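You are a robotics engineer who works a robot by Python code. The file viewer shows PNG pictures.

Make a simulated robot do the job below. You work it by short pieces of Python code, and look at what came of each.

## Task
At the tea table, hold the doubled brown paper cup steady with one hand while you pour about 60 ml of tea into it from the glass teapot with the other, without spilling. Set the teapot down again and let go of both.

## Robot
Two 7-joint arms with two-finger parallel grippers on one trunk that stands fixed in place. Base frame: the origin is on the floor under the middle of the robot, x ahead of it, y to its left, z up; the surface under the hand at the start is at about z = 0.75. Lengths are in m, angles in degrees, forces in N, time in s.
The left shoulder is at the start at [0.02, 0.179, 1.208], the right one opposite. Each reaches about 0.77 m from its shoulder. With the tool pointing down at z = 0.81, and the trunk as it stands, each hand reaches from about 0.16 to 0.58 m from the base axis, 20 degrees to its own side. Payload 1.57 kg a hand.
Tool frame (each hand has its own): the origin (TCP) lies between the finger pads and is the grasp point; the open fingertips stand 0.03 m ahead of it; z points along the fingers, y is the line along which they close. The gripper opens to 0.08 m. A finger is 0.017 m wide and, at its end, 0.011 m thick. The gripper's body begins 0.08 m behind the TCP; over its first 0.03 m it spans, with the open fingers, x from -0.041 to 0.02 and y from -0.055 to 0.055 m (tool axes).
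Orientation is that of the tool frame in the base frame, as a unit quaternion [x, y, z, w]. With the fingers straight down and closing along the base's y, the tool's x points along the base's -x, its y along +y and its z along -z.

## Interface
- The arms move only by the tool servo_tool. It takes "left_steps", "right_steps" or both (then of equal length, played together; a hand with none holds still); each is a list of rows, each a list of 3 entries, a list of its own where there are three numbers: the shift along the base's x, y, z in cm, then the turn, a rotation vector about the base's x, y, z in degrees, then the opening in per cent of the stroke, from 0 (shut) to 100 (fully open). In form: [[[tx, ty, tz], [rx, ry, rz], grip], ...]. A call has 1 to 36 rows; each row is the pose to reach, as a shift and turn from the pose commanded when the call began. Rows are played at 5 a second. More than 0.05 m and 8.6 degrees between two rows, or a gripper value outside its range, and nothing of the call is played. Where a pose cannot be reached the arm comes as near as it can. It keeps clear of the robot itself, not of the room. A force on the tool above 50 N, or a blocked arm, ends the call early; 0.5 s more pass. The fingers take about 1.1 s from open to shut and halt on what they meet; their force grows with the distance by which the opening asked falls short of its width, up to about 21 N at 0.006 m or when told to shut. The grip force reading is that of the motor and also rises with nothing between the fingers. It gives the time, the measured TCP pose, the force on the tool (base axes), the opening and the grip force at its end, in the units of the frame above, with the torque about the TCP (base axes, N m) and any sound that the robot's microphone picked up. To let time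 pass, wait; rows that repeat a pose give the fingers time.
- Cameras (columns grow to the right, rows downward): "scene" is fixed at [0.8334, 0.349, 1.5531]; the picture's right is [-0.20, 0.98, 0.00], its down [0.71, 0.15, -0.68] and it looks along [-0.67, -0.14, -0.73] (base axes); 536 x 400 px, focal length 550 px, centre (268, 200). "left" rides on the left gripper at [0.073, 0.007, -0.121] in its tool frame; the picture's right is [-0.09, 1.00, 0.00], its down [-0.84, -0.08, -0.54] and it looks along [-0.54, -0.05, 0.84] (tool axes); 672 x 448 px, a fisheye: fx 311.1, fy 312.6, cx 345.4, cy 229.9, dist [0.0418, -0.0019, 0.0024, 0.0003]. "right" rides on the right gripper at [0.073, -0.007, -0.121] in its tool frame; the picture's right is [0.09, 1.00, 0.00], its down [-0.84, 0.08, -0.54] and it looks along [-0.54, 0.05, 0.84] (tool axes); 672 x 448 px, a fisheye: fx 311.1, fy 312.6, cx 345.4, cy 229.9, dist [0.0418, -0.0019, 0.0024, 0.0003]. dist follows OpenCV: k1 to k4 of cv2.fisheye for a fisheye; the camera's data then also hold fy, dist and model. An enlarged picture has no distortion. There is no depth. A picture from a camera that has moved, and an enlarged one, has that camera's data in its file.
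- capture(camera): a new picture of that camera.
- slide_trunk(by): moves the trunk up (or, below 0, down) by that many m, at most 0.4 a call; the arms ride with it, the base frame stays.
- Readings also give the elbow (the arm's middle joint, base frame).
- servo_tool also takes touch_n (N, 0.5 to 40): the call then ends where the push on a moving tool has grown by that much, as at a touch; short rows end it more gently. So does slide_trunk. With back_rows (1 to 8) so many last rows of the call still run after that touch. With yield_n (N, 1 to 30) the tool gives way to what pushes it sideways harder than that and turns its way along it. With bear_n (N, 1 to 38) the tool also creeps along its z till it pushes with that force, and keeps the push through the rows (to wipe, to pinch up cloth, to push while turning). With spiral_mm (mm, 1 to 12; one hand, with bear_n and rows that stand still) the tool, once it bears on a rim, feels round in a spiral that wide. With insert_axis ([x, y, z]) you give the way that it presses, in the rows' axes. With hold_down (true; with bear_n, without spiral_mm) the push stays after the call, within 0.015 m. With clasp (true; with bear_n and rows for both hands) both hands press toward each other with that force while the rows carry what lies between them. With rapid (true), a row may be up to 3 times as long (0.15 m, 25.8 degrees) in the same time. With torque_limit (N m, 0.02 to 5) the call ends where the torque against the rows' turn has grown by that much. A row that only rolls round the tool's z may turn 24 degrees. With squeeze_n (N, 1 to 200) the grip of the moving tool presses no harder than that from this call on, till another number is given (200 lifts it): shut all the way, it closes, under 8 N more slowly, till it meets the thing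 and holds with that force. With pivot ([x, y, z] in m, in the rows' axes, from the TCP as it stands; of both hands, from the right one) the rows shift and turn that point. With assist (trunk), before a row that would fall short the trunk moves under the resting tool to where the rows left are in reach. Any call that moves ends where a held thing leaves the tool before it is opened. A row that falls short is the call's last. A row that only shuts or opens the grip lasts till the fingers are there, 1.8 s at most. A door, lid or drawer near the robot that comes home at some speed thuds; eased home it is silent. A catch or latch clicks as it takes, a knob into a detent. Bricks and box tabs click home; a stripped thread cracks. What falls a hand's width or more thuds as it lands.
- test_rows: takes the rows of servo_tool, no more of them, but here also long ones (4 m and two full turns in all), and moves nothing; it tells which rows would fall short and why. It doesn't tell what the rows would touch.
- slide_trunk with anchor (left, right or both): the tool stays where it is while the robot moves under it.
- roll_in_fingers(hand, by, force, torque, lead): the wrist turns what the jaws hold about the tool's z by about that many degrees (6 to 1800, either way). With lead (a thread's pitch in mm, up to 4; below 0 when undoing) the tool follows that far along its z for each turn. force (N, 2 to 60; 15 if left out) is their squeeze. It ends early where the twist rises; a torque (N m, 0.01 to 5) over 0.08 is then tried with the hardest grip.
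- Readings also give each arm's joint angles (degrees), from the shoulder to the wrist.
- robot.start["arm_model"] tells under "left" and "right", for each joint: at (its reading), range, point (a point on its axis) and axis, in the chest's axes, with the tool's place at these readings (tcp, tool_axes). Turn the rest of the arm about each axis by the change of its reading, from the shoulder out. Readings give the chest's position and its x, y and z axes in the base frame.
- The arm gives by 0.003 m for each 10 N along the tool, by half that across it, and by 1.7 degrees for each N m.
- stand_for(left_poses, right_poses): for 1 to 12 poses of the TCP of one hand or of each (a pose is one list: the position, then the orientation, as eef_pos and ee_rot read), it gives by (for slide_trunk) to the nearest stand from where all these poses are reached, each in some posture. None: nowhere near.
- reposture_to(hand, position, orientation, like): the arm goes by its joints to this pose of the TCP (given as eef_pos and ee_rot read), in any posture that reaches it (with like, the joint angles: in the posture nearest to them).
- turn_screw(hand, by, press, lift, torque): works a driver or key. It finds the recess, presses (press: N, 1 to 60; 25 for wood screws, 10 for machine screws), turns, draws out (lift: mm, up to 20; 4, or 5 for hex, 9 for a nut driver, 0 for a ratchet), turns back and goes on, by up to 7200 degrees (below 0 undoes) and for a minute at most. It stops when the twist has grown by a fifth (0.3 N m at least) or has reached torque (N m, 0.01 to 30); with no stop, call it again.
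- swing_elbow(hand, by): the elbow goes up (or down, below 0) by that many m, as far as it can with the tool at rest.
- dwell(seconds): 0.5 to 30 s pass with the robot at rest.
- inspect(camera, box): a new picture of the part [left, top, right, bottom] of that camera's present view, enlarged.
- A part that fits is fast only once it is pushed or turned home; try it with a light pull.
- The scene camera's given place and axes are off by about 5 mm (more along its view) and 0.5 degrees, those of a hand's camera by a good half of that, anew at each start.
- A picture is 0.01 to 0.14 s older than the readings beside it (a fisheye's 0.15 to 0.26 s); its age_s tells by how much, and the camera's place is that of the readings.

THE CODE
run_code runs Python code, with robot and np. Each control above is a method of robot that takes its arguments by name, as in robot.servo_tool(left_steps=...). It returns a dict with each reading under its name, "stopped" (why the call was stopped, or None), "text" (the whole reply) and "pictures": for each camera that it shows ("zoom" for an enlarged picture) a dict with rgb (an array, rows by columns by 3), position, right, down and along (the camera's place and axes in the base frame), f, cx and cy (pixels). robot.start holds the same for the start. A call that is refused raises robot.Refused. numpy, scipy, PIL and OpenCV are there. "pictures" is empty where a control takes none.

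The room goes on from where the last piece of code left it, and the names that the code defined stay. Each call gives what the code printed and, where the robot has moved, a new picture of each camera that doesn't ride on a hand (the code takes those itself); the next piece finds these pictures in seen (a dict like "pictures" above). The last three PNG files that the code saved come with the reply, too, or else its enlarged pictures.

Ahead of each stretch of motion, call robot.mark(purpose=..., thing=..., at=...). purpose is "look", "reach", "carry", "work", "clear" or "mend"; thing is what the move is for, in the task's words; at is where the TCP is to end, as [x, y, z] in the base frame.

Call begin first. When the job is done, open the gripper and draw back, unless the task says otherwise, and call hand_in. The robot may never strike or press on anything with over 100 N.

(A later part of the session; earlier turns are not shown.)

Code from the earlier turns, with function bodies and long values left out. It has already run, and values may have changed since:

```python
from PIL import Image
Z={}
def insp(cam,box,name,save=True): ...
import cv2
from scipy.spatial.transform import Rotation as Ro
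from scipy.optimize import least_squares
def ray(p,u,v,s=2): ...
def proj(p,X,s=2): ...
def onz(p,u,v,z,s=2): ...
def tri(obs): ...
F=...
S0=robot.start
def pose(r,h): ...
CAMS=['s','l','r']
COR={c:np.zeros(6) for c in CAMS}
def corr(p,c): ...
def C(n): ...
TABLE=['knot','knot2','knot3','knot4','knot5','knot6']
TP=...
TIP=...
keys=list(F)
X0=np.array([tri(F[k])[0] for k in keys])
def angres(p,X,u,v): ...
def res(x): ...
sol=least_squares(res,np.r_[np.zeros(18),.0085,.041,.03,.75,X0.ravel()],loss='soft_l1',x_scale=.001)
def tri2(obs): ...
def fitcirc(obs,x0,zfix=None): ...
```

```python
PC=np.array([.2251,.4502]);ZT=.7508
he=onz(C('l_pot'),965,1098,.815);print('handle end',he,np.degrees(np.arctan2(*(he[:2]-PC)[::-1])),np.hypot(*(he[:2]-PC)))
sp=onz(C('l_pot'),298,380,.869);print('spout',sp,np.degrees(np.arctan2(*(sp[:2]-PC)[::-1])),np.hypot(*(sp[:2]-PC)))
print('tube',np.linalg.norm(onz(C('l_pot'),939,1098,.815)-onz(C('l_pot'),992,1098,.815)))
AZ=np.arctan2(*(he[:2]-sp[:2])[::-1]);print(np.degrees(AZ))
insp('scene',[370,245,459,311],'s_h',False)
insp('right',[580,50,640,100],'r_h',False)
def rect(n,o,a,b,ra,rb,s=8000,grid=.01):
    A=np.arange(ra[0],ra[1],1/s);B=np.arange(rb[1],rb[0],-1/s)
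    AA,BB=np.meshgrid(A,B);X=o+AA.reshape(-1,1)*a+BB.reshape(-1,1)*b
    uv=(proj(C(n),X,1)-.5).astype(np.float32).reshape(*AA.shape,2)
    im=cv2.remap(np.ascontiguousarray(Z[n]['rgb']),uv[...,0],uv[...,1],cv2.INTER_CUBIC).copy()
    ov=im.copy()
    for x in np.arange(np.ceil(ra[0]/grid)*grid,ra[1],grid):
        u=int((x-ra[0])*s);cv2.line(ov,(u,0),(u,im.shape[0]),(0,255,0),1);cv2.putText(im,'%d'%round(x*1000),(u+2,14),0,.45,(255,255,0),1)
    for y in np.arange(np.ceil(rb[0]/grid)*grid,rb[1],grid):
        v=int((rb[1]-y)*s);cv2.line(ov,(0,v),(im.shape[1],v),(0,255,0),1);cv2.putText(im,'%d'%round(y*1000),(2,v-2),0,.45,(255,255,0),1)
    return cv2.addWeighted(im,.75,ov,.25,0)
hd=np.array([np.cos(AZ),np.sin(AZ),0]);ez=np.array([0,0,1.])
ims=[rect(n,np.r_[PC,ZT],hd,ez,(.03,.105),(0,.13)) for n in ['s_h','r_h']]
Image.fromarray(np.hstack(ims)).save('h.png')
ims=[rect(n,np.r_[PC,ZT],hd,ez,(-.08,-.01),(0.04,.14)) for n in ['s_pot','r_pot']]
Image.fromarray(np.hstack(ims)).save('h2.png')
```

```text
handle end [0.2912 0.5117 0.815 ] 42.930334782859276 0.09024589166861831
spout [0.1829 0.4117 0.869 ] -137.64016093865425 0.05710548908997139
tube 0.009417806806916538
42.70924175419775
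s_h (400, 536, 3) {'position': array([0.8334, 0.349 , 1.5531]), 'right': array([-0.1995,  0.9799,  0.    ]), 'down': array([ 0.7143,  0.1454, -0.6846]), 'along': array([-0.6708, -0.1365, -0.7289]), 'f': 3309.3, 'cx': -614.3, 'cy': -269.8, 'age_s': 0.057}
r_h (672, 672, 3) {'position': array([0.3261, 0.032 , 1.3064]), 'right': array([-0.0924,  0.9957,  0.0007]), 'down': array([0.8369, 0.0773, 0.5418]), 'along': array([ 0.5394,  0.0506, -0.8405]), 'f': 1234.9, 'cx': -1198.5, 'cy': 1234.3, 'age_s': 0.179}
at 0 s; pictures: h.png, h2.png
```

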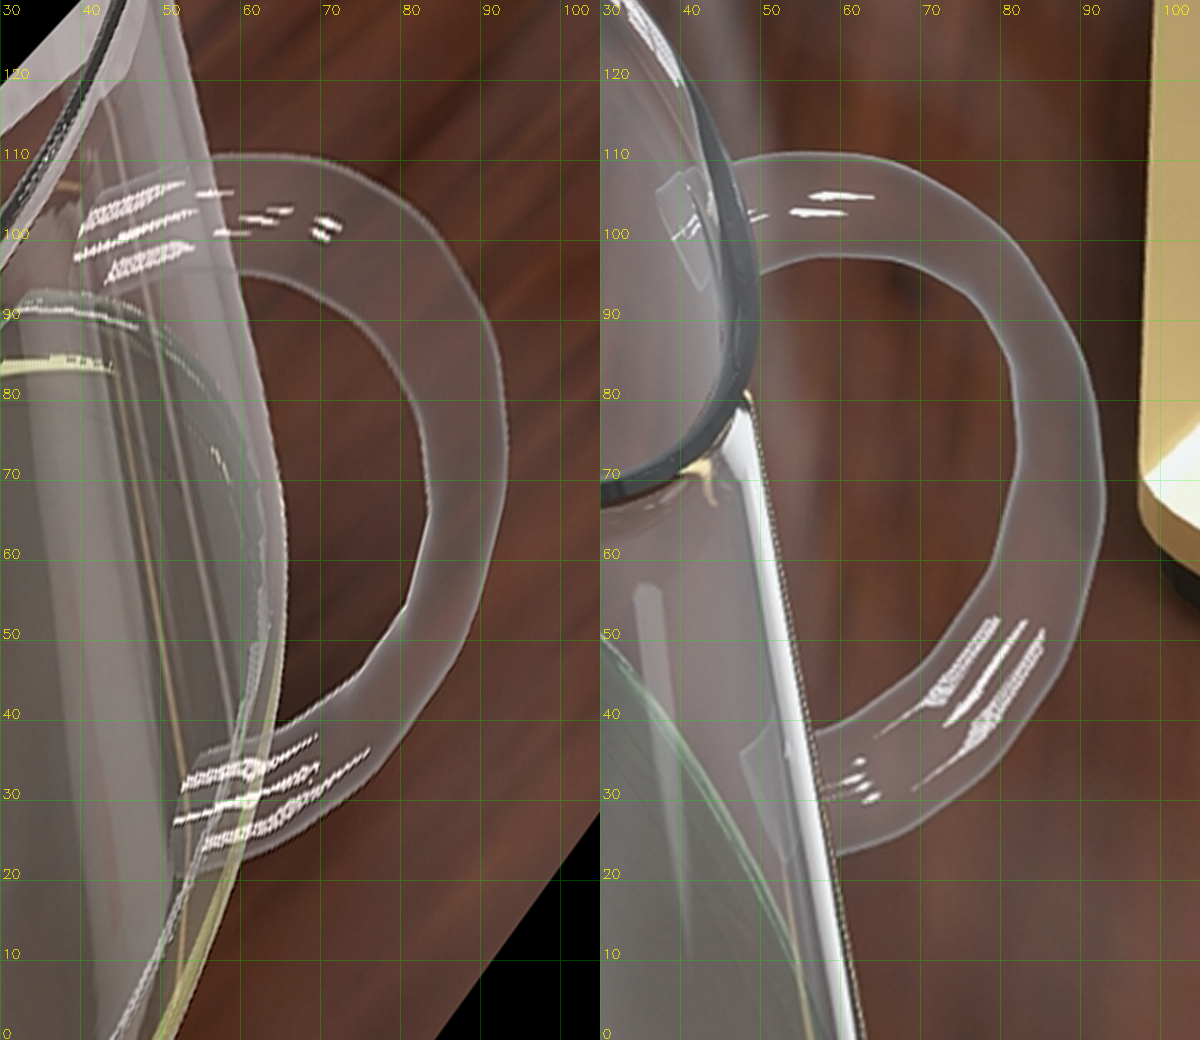

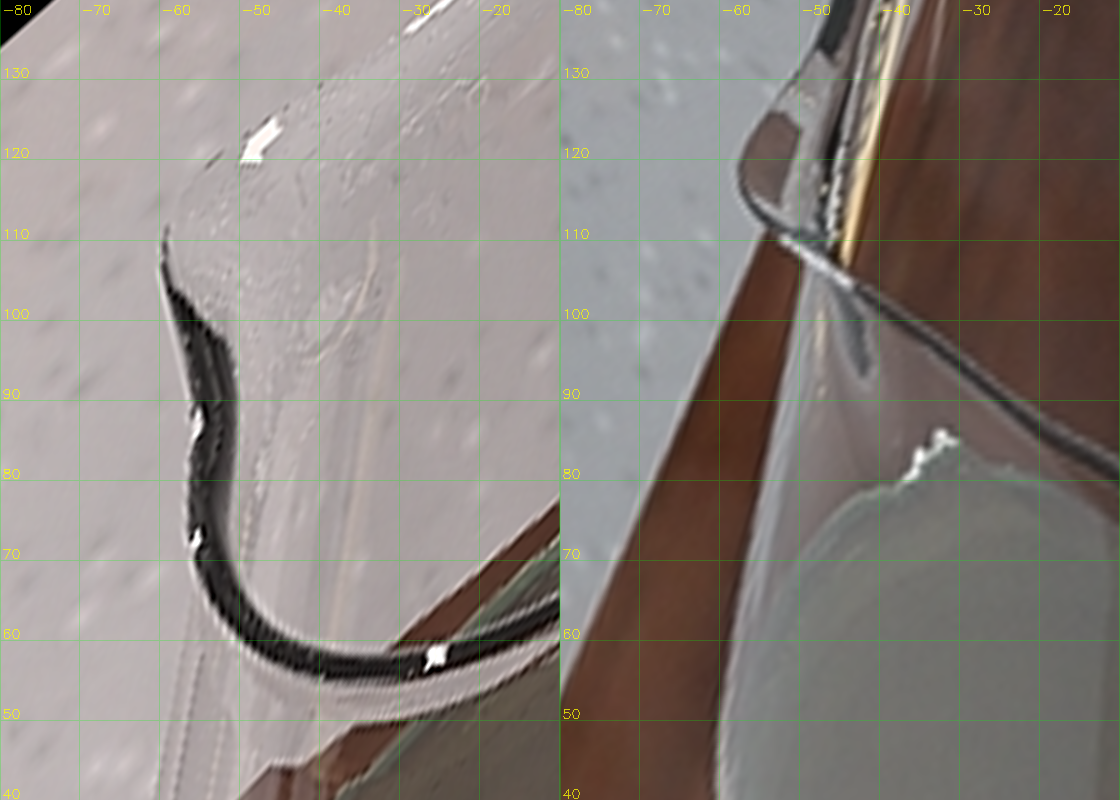

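```python
from scipy.spatial.transform import Slerp
def T(p,R):
    M=np.eye(4);M[:3,:3]=R;M[:3,3]=p;return M
def Rz(a):return Ro.from_euler('z',a,degrees=True).as_matrix()
def Ry(a):return Ro.from_euler('y',a,degrees=True).as_matrix()
def axes(x,z):
    x=np.array(x,float);z=np.array(z,float);return np.stack([x,np.cross(z,x),z],1)
CMD={'left':T(TP['left'][0],Ro.from_matrix(TP['left'][1]).as_matrix()),'right':T(*TP['right'])}
def rows(h,Ts,g):
    g=np.broadcast_to(g,len(Ts));c=CMD[h]
    return [[((M[:3,3]-c[:3,3])*100).round(3).tolist(),np.degrees(Ro.from_matrix(M[:3,:3]@c[:3,:3].T).as_rotvec()).round(3).tolist(),float(gg)] for M,gg in zip(Ts,g)]
def ease(n):
    t=np.arange(1,n+1)/n;return t*t*(3-2*t)
def interp(A,B,s):
    sl=Slerp([0,1],Ro.from_matrix([A[:3,:3],B[:3,:3]]))
    return [T(A[:3,3]*(1-u)+B[:3,3]*u,sl(u).as_matrix()) for u in s]
def back(M,d):return M@T([0,0,-d],np.eye(3))
al=np.radians(12)
G=T([-.080,0,.063],axes([np.cos(al),0,np.sin(al)],[np.sin(al),0,-np.cos(al)]))  # tool in pot frame
YAW0=np.degrees(AZ)+180
POT0=T(np.r_[PC,ZT],Rz(YAW0))
LIP=np.array([.0575,0,.116])
def pot_lip(p,yaw,tilt):
    R=Rz(yaw)@Ry(tilt);return T(np.array(p)-R@LIP,R)
def pot_base(p,yaw,tilt):return T(p,Rz(yaw)@Ry(tilt))
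CUP=np.array([.4691,.1789])
def cupgrasp(az,dn,z=.842,short=.006):
    a,d=np.radians([az,dn]);f=np.array([np.cos(a),np.sin(a),0])
    return back(T(np.r_[CUP,z],axes(f*np.sin(d)+ez*np.cos(d),f*np.cos(d)-ez*np.sin(d))),short)
RG=cupgrasp(70,20);LG=POT0@G
Lw=[back(LG,.10),LG,pot_base([.235,.44,.88],YAW0,0)@G,pot_base([.35,.29,1.0],200,0)@G,pot_base([.47,.2,1.0],180,15)@G,pot_lip([.485,.177,.96],172,45)@G,pot_lip([.479,.178,.895],172,70)@G,pot_lip([.479,.178,.893],172,95)@G]
Rw=[back(RG,.08)]+[RG]*7
def dense(c,W,k=3):
    out=[]
    for M in W: out+=interp(c,M,np.arange(1,k+1)/k);c=M
    return out
for M in Lw:print(M[:3,3],back(M,.21)[:3,3])
r=robot.test_rows(left_steps=rows('left',dense(CMD['left'],Lw,4),50),right_steps=rows('right',dense(CMD['right'],Rw,4),100));print(r)
```

```text
[0.2992 0.5186 0.9116] [0.3312 0.5482 1.117 ]
[0.2839 0.5045 0.8138] [0.316  0.5341 1.0192]
[0.2938 0.4943 0.943 ] [0.3259 0.5239 1.1484]
[0.4252 0.3174 1.063 ] [0.4662 0.3323 1.2684]
[0.531  0.2    1.0816] [0.52   0.2    1.2913]
[0.6184 0.1583 1.0198] [0.5051 0.1742 1.1959]
[0.5749 0.1645 1.0061] [0.3985 0.1893 1.1174]
[0.5194 0.1723 1.0346] [0.313  0.2013 1.0602]
{'stopped': None, 'text': 'every row is in reach', 'every row is in reach': '', 'pictures': {}}
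at 0 s; pictures: scene
```

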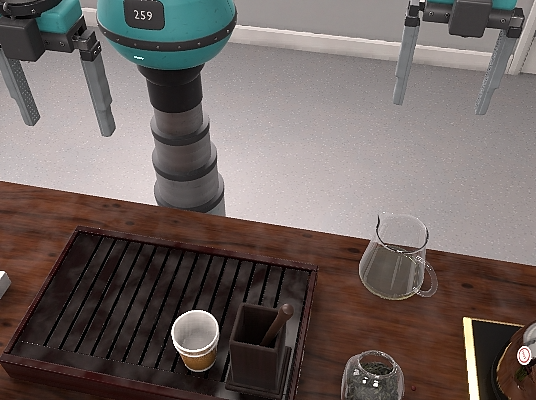

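```python
LOG=[]
def go(left=None,right=None,gl=None,gr=None,show=True,**kw):
    a={}
    if left is not None:a['left_steps']=rows('left',left,gl)
    if right is not None:a['right_steps']=rows('right',right,gr)
    r=robot.servo_tool(**a,**kw);LOG.append(r)
    for h,W in (('left',left),('right',right)):
        if W is None:continue
        p,R=pose(r,h)
        if show:print(h,'err mm',((p-W[-1][:3,3])*1000).round(1),'deg',np.degrees(Ro.from_matrix(R@W[-1][:3,:3].T).as_rotvec()).round(2))
        CMD[h]=W[-1] if not r['stopped'] else T(p,R)
    if show or r['stopped']:print(r['text'])
    return r
def cap(cam,name,save=True):
    p=robot.capture(camera=cam)['pictures'][cam];Z[name]=p
    if save:
        im=Image.fromarray(p['rgb']);im.resize((im.width*2,im.height*2),Image.LANCZOS).save(name+'.png')
    return p
def bez(Ps,s):
    from math import comb
    n=len(Ps)-1;return [sum(comb(n,i)*u**i*(1-u)**(n-i)*np.array(p) for i,p in enumerate(Ps)) for u in s]
pre=back(RG,.07)
s=ease(26);W=interp(CMD['right'],pre,s)
for M,p in zip(W,bez([CMD['right'][:3,3],back(RG,.16)[:3,3]+[0,0,.04],pre[:3,3]],s)):M[:3,3]=p
print(robot.test_rows(right_steps=rows('right',W,100))['text'])
robot.mark(purpose='reach',thing='doubled brown paper cup',at=RG[:3,3].round(4).tolist())
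r=go(right=W,gr=100)
cap('right','r1')
```

```text
every row is in reach
right err mm [ 0.8 -0.4  0.4] deg [-0.22  0.02  0.01]
clock: 5.7
left_eef_pos: [0.2895, 0.4405, 1.1943]
left_ee_rot: [-0.001, 1.0, 0.001, 0.001]
left_force: [0.4, 1.0, -0.3]
left_wrist_torque: [-0.01, 0.0, 0.01]
left_finger_gap: 0.0803
left_grip_force: 0.0
left_joint angles: [10.0, 118.6, 0.9, 94.3, 119.3, -98.6, 4.4]
left_elbow: [0.0242, 0.4351, 1.35]
right_eef_pos: [0.4455, 0.1114, 0.8684]
right_ee_rot: [0.672, 0.471, 0.469, -0.328]
right_force: [-0.5, 0.2, -0.6]
right_wrist_torque: [0.01, -0.03, 0.01]
right_finger_gap: 0.0797
right_grip_force: 0.2
right_joint angles: [45.4, 25.2, -78.0, 82.2, -70.1, 14.0, -62.4]
right_elbow: [0.2209, -0.2784, 1.0194]
right joints allow a turn about the tool's z of: [350.0, -110.0]
trunk travel left (down, up): [-0.261, 0.309]
chest position: [0.0003, -0.0, 1.2081]
chest axes: [[1.0, 0.0, 0.0], [0.0, 1.0, 0.0], [0.0, 0.0, 1.0]]
at 6 s; pictures: scene, r1.png
```

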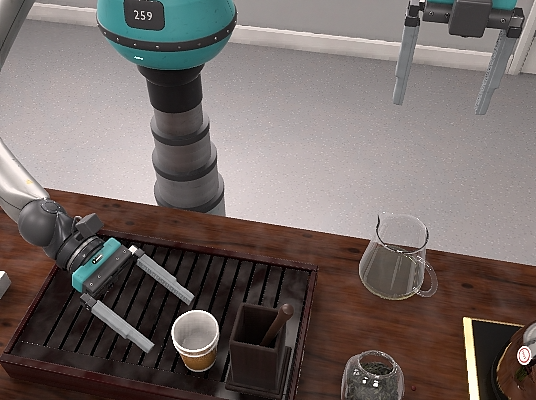

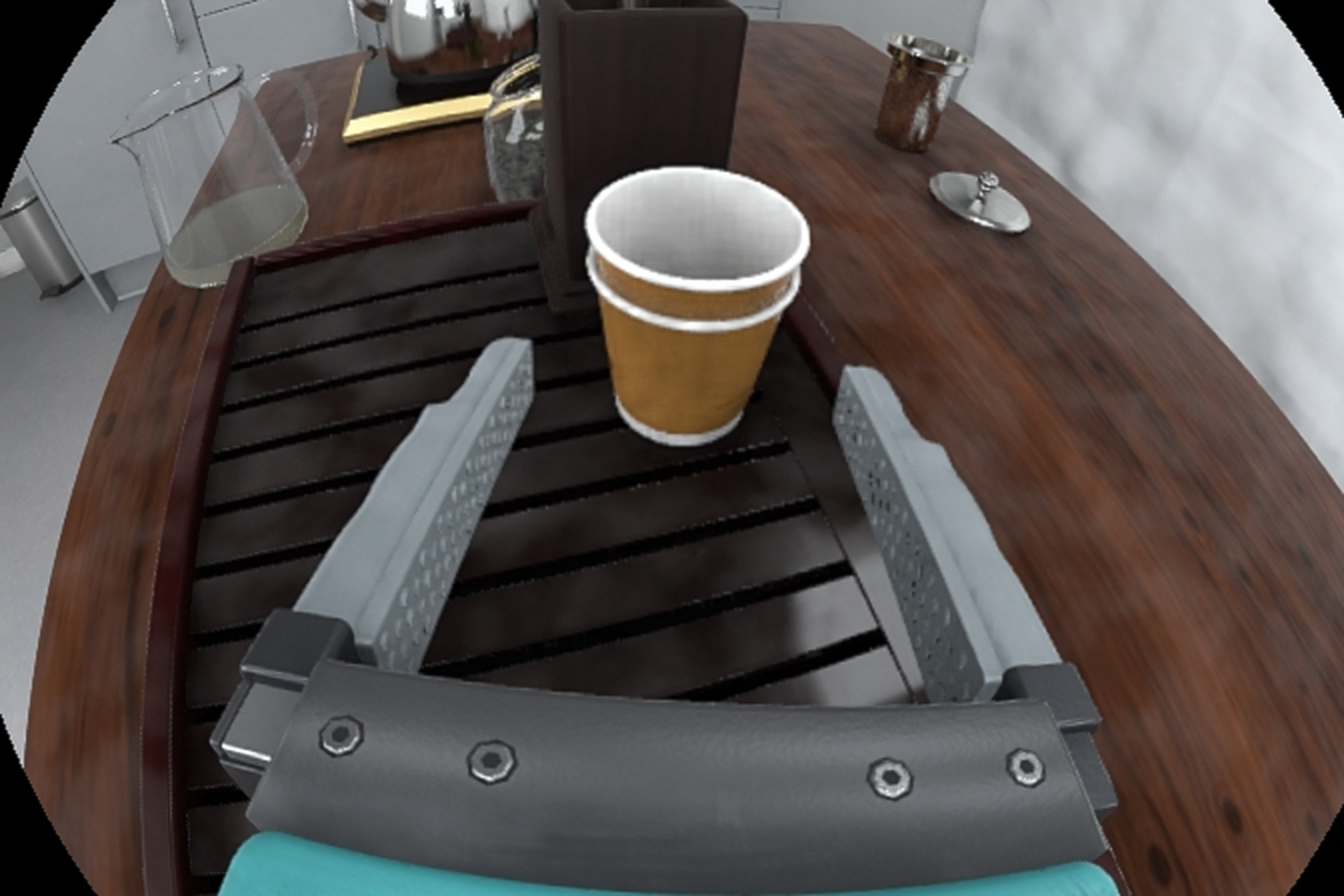

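```python
insp('right',[275,75,425,230],'r1_cup',False)
insp('right',[50,25,170,150],'r1_pot',False)
insp('right',[75,85,160,150],'r1_liq',False)
def circ(c,z,r,n=72):
    a=np.linspace(0,2*np.pi,n,endpoint=False);return np.stack([c[0]+r*np.cos(a),c[1]+r*np.sin(a),np.full(n,z)],1)
def overlay(n,sets,fn=None,s=2):
    im=cv2.resize(np.ascontiguousarray(Z[n]['rgb']),None,fx=s,fy=s,interpolation=cv2.INTER_CUBIC)
    cols=[(255,0,0),(0,200,0),(0,80,255),(255,0,255),(0,220,220),(255,160,0)]
    for i,X in enumerate(sets):
        for u,v in proj(C(n),X,s):
            if abs(u)<1e4 and abs(v)<1e4: cv2.circle(im,(int(u),int(v)),2,cols[i%6],-1)
    Image.fromarray(im).save(fn or n+'_o.png')
overlay('r1_cup',[circ(CUP,.878,.032),circ(CUP,.8655,.032),circ(CUP,.805,.024)])
ims=[rect('r1_pot',np.r_[PC,ZT],hd,ez,(-.08,.10),(-.025,.14),s=7000)]
Image.fromarray(np.hstack(ims)).save('h.png')
v=np.r_[PC,0]-C('r1')['position'];v[2]=0;print(np.linalg.norm(v),C('r1')['position']);v/=np.linalg.norm(v);side=np.cross(v,ez)
Image.fromarray(rect('r1_pot',np.r_[PC,ZT],side,ez,(-.08,.10),(-.025,.14),s=7000)).save('h2.png')
```

```text
r1_cup (672, 672, 3) {'position': array([0.4081, 0.0316, 0.9784]), 'right': array([ 0.9463, -0.3116,  0.0863]), 'down': array([-0.2007, -0.7755, -0.5987]), 'along': array([ 0.2535,  0.5492, -0.7964]), 'f': 1230.9, 'cx': 314.9, 'cy': 671.3, 'age_s': 0.193}
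r1_pot (672, 672, 3) {'position': array([0.4081, 0.0316, 0.9784]), 'right': array([ 0.9463, -0.3116,  0.0863]), 'down': array([-0.2007, -0.7755, -0.5987]), 'along': array([ 0.2535,  0.5492, -0.7964]), 'f': 695.4, 'cx': 1114.2, 'cy': 820.7, 'age_s': 0.193}
r1_liq (672, 672, 3) {'position': array([0.4081, 0.0316, 0.9784]), 'right': array([ 0.9463, -0.3116,  0.0863]), 'down': array([-0.2007, -0.7755, -0.5987]), 'along': array([ 0.2535,  0.5492, -0.7964]), 'f': 1221.8, 'cx': 1503.8, 'cy': 915.3, 'age_s': 0.193}
0.4550269014212839 [0.4103 0.0346 0.9747]
at 6 s; pictures: r1_cup_o.png, h.png, h2.png
```

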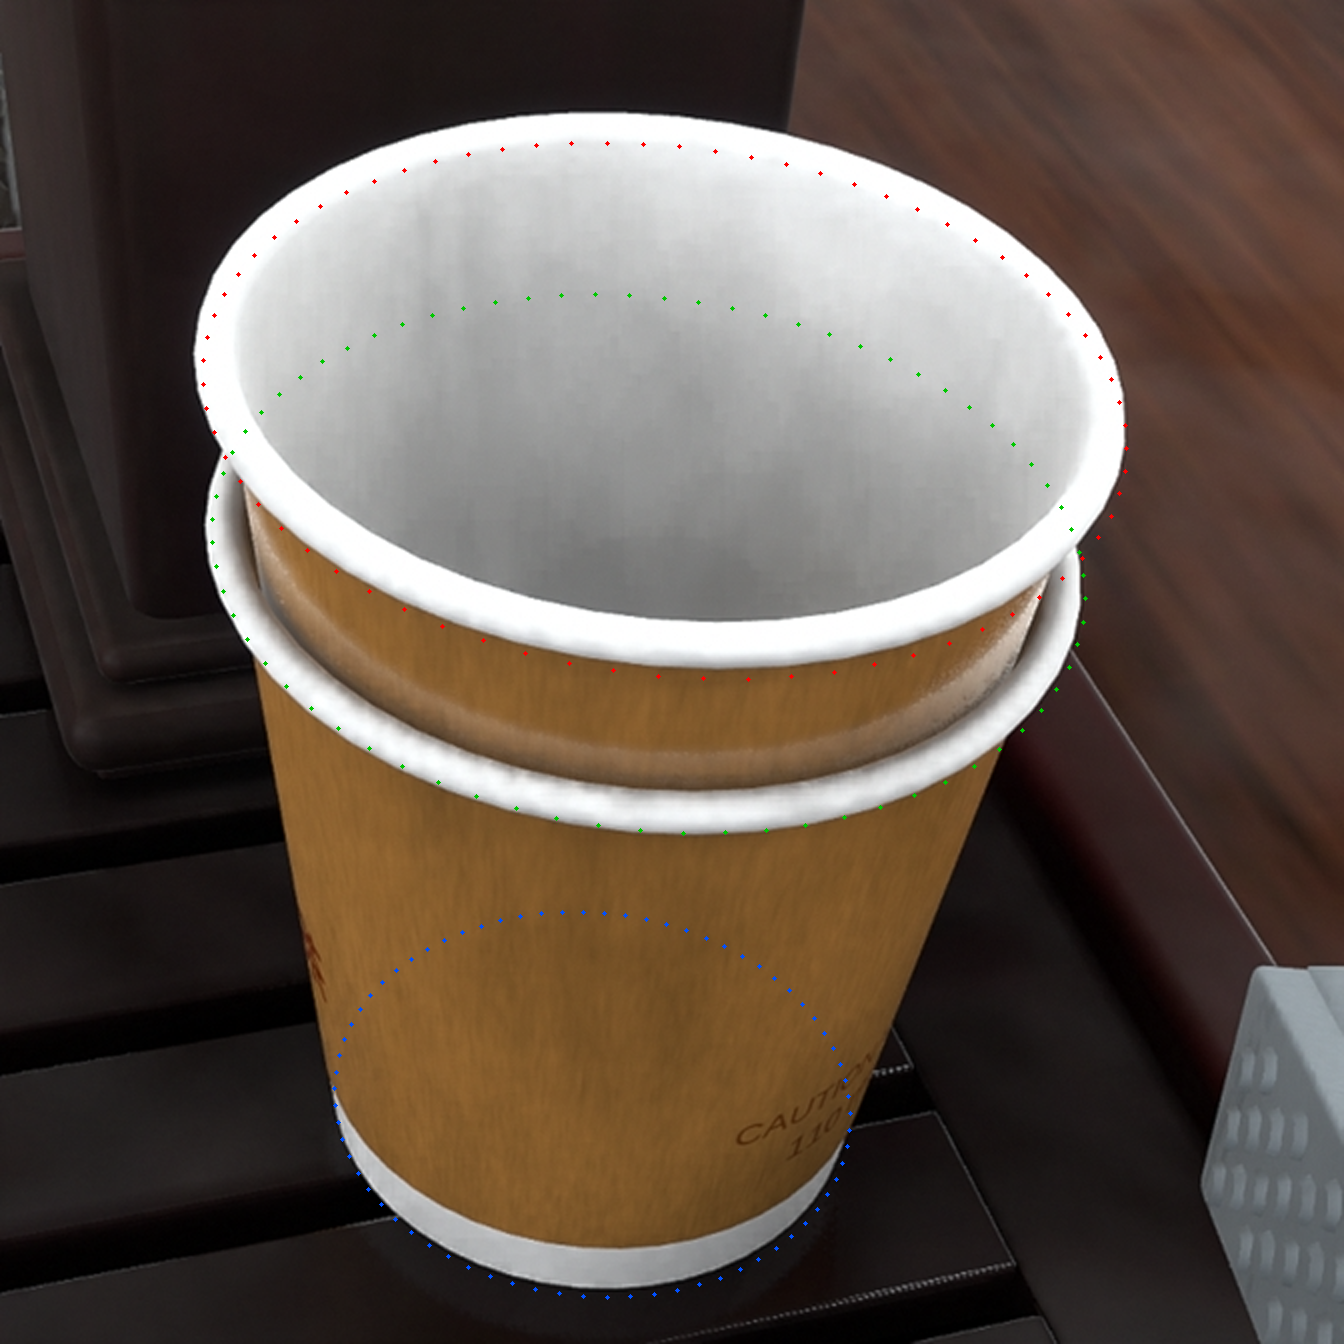

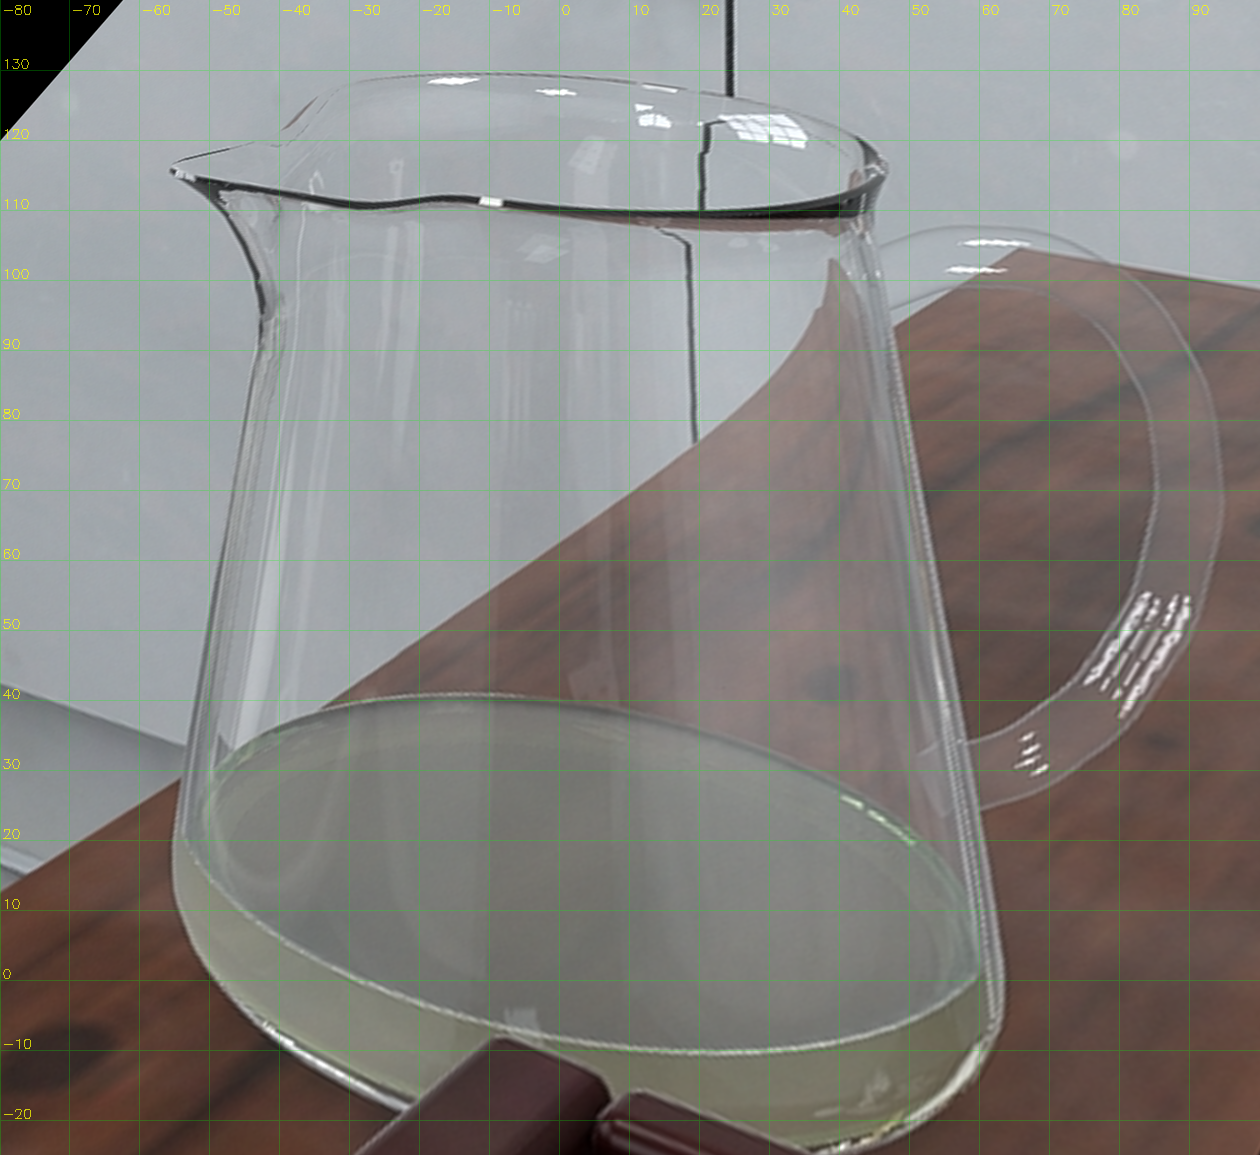

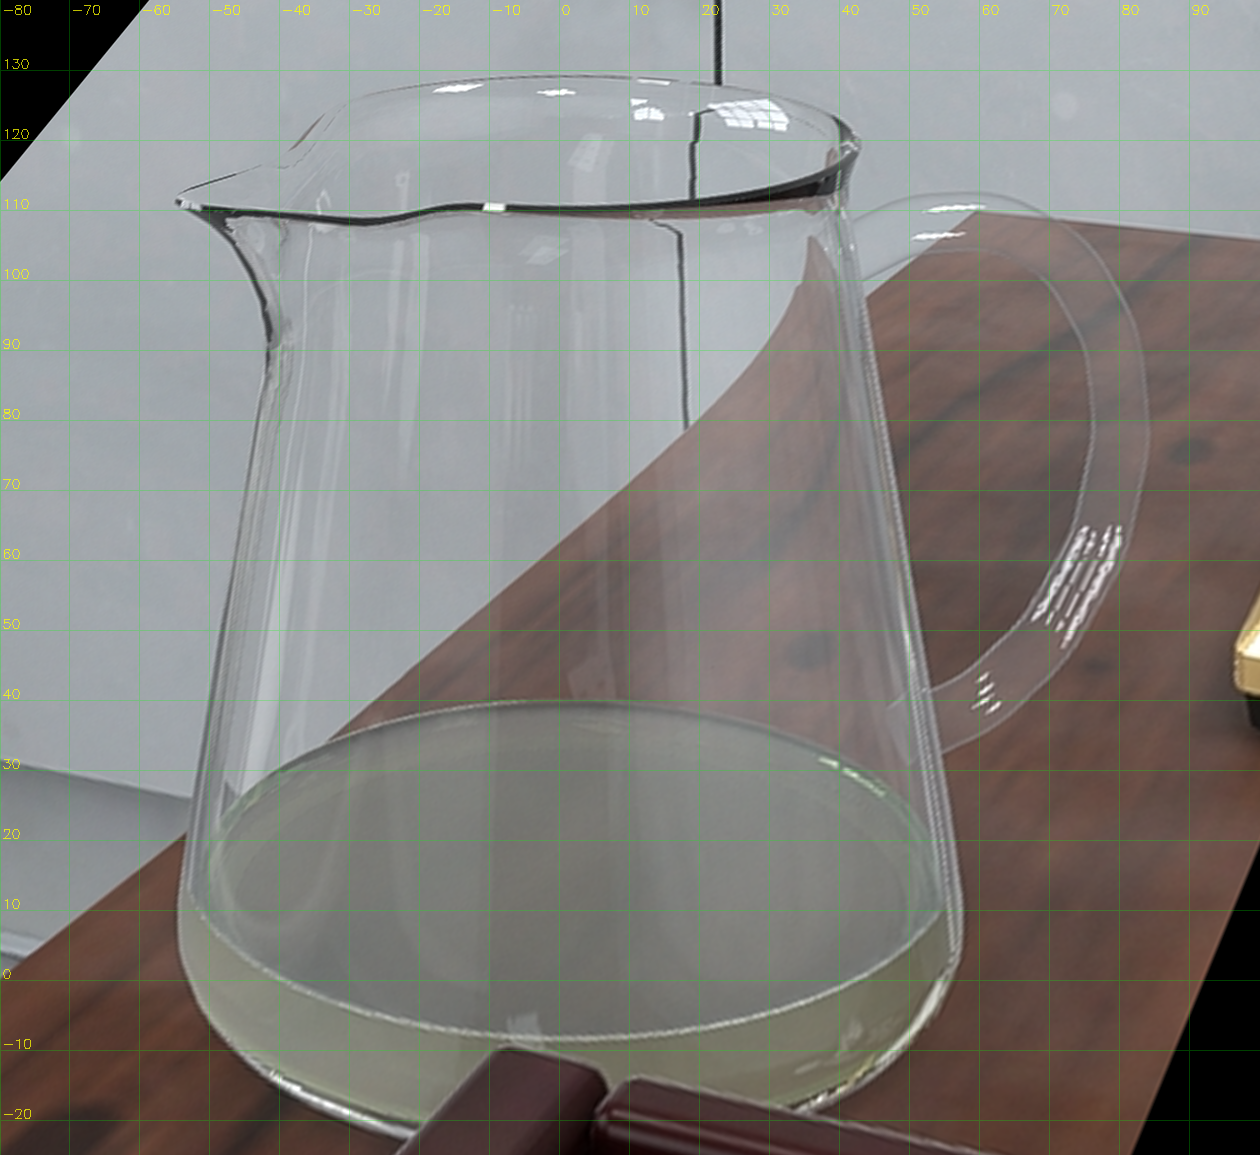

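```python
CUP=np.array([.4691,.1793])
RG=cupgrasp(70,20,z=.843,short=.006)
W=interp(CMD['right'],RG,ease(8))
r=go(right=W+[RG,RG],gr=[100]*6+[96,90,0,0],squeeze_n=3)
cap('right','r2')
insp('scene',[120,255,280,375],'s2_cup')
```

```text
right err mm [-0.3 -0.3 -2.2] deg [-0.17  0.06 -0.06]
clock: 9.6
left_eef_pos: [0.2894, 0.4405, 1.1943]
left_ee_rot: [-0.001, 1.0, 0.001, 0.001]
left_force: [0.6, -0.2, 0.1]
left_mean force: [-0.15, 0.09, -0.08]
left_wrist_torque: [-0.01, 0.04, -0.02]
left_finger_gap: 0.0803
left_grip_force: 0.1
left_joint angles: [10.0, 118.6, 0.9, 94.3, 119.3, -98.6, 4.4]
left_elbow: [0.0242, 0.4351, 1.35]
right_eef_pos: [0.4669, 0.1737, 0.8429]
right_ee_rot: [0.672, 0.47, 0.469, -0.328]
right_force: [-0.3, 0.0, 0.3]
right_mean force: [-0.08, 0.13, 0.65]
right_wrist_torque: [-0.03, -0.01, 0.0]
right_finger_gap: 0.0554
right_grip_force: 1.7
right_joint angles: [42.9, 9.2, -71.8, 62.9, -67.8, 18.5, -72.9]
right_elbow: [0.224, -0.1985, 0.9994]
right joints allow a turn about the tool's z of: [340.0, -100.0]
trunk travel left (down, up): [-0.261, 0.309]
chest position: [0.0003, -0.0, 1.2081]
chest axes: [[1.0, 0.0, 0.0], [0.0, 1.0, 0.0], [0.0, 0.0, 1.0]]
s2_cup (400, 536, 3) {'position': array([0.8334, 0.349 , 1.5531]), 'right': array([-0.1995,  0.9799,  0.    ]), 'down': array([ 0.7143,  0.1454, -0.6846]), 'along': array([-0.6708, -0.1365, -0.7289]), 'f': 1831.7, 'cx': 494.7, 'cy': -183.3, 'age_s': 0.091}
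at 10 s; pictures: scene, r2.png, s2_cup.png
```

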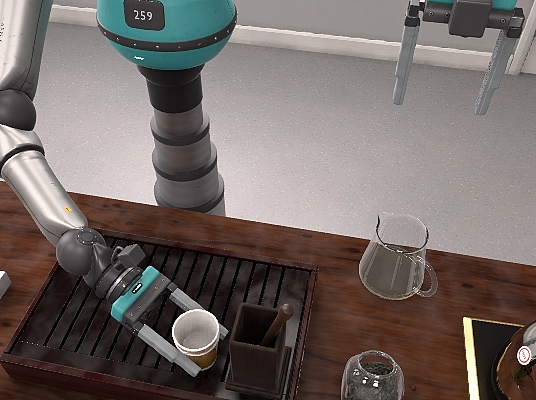

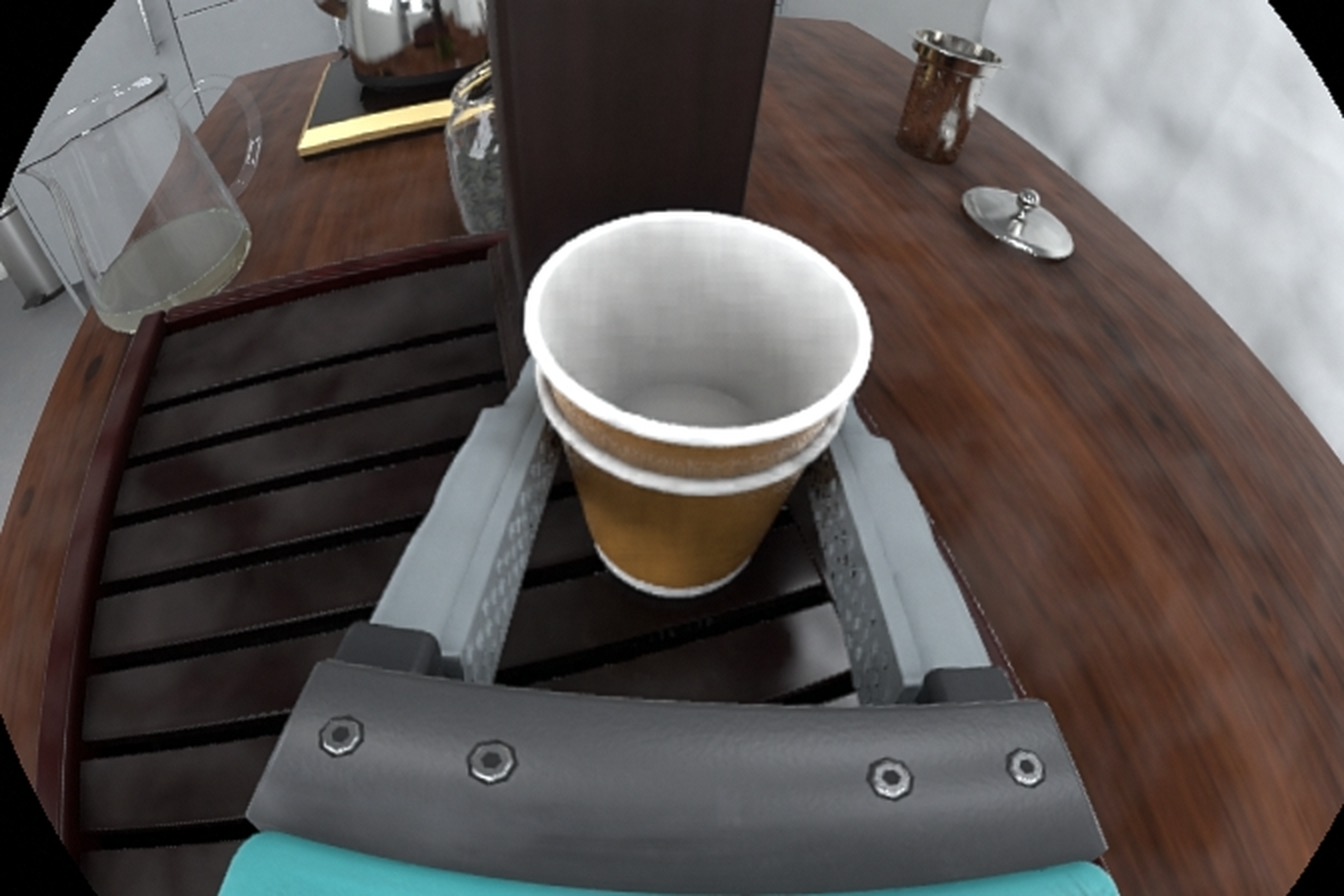

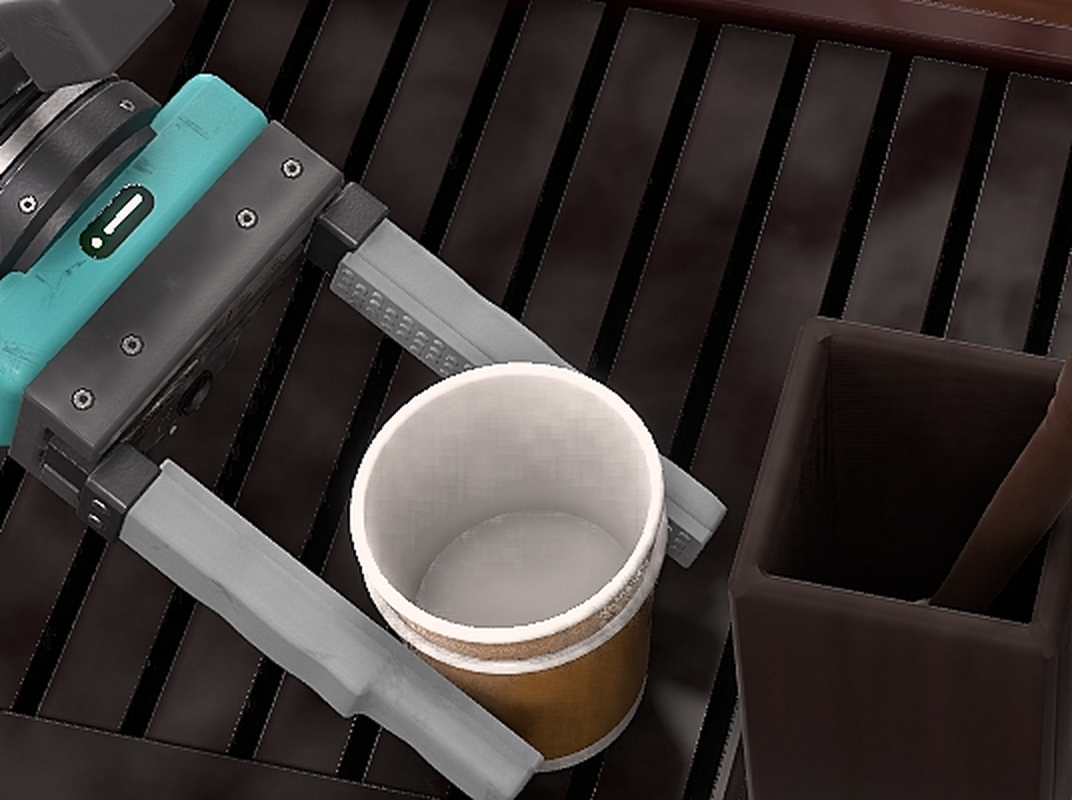

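```python
insp('right',[255,95,445,260],'r2_cup',False)
pre=back(LG,.095)
s=ease(16);W=interp(CMD['left'],pre,s)
for M,p in zip(W,bez([CMD['left'][:3,3],back(LG,.2)[:3,3],pre[:3,3]],s)):M[:3,3]=p
print(robot.test_rows(left_steps=rows('left',W,100))['text'])
robot.mark(purpose='reach',thing='glass teapot',at=LG[:3,3].round(4).tolist())
r=go(left=W,gl=100-58*s)
cap('left','l3')
insp('left',[255,60,455,300],'l3_h',False)
HL=np.array([(42,101),(50,103),(60,104),(70,102),(80,95),(86,84),(88,70),(85,56),(78,43),(70,35),(60,30),(53,29)])/1000
def potpts(M):
    h=np.stack([-HL[:,0],0*HL[:,0],HL[:,1]],1)
    return [X@M[:3,:3].T+M[:3,3] for X in (h,circ([0,0],.119,.042),circ([0,0],.009,.056),LIP[None])]
overlay('l3_h',potpts(POT0))
insp('scene',[330,170,516,310],'s3_pot',False)
p,R=pose(r,'left');gp=r['left_finger_gap']/2+.001
overlay('s3_pot',potpts(POT0)+[p+np.array([[sx*.0085,sy*gp,.03] for sy in(-1,1) for sx in (1,-1)])@R.T])
```

```text
r2_cup (672, 672, 3) {'position': array([0.4302, 0.0939, 0.9546]), 'right': array([ 0.9463, -0.3115,  0.0865]), 'down': array([-0.2006, -0.7756, -0.5985]), 'along': array([ 0.2536,  0.549 , -0.7964]), 'f': 1009.5, 'cx': 318.7, 'cy': 523.7, 'age_s': 0.179}
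every row is in reach
left err mm [-0.1  0.5  0.7] deg [ 0.19  0.16 -0.03]
clock: 13.4
left_eef_pos: [0.2983, 0.5184, 0.9074]
left_ee_rot: [-0.362, 0.926, -0.036, -0.098]
left_force: [-0.4, -0.2, 0.1]
left_wrist_torque: [0.0, -0.02, -0.01]
left_finger_gap: 0.0326
left_grip_force: 0.1
left_joint angles: [-52.3, 108.9, 12.4, 70.2, 124.2, -68.2, 22.6]
left_elbow: [0.1143, 0.4534, 1.2493]
right_eef_pos: [0.4667, 0.1738, 0.8429]
right_ee_rot: [0.672, 0.47, 0.469, -0.328]
right_force: [-0.6, 0.6, 0.2]
right_wrist_torque: [-0.01, 0.0, 0.0]
right_finger_gap: 0.0554
right_grip_force: 1.7
right_joint angles: [42.8, 9.1, -71.6, 62.8, -67.7, 18.6, -73.1]
right_elbow: [0.224, -0.1985, 0.9994]
left joints allow a turn about the tool's z of: [200.0, -170.0]
trunk travel left (down, up): [-0.261, 0.309]
chest position: [0.0002, -0.0, 1.2087]
chest axes: [[1.0, 0.0, 0.0001], [0.0, 1.0, 0.0], [-0.0001, 0.0, 1.0]]
l3_h (672, 672, 3) {'position': array([0.2586, 0.4905, 1.0417]), 'right': array([-0.6088,  0.7932, -0.0152]), 'down': array([0.7385, 0.5735, 0.3547]), 'along': array([ 0.29  ,  0.2047, -0.9349]), 'f': 784.2, 'cx': 306.4, 'cy': 486.5, 'age_s': 0.234}
s3_pot (400, 536, 3) {'position': array([0.8334, 0.349 , 1.5531]), 'right': array([-0.1995,  0.9799,  0.    ]), 'down': array([ 0.7143,  0.1454, -0.6846]), 'along': array([-0.6708, -0.1365, -0.7289]), 'f': 1570.0, 'cx': -174.9, 'cy': 85.7, 'age_s': 0.1}
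at 13 s; pictures: scene, l3.png, l3_h_o.png, s3_pot_o.png
```

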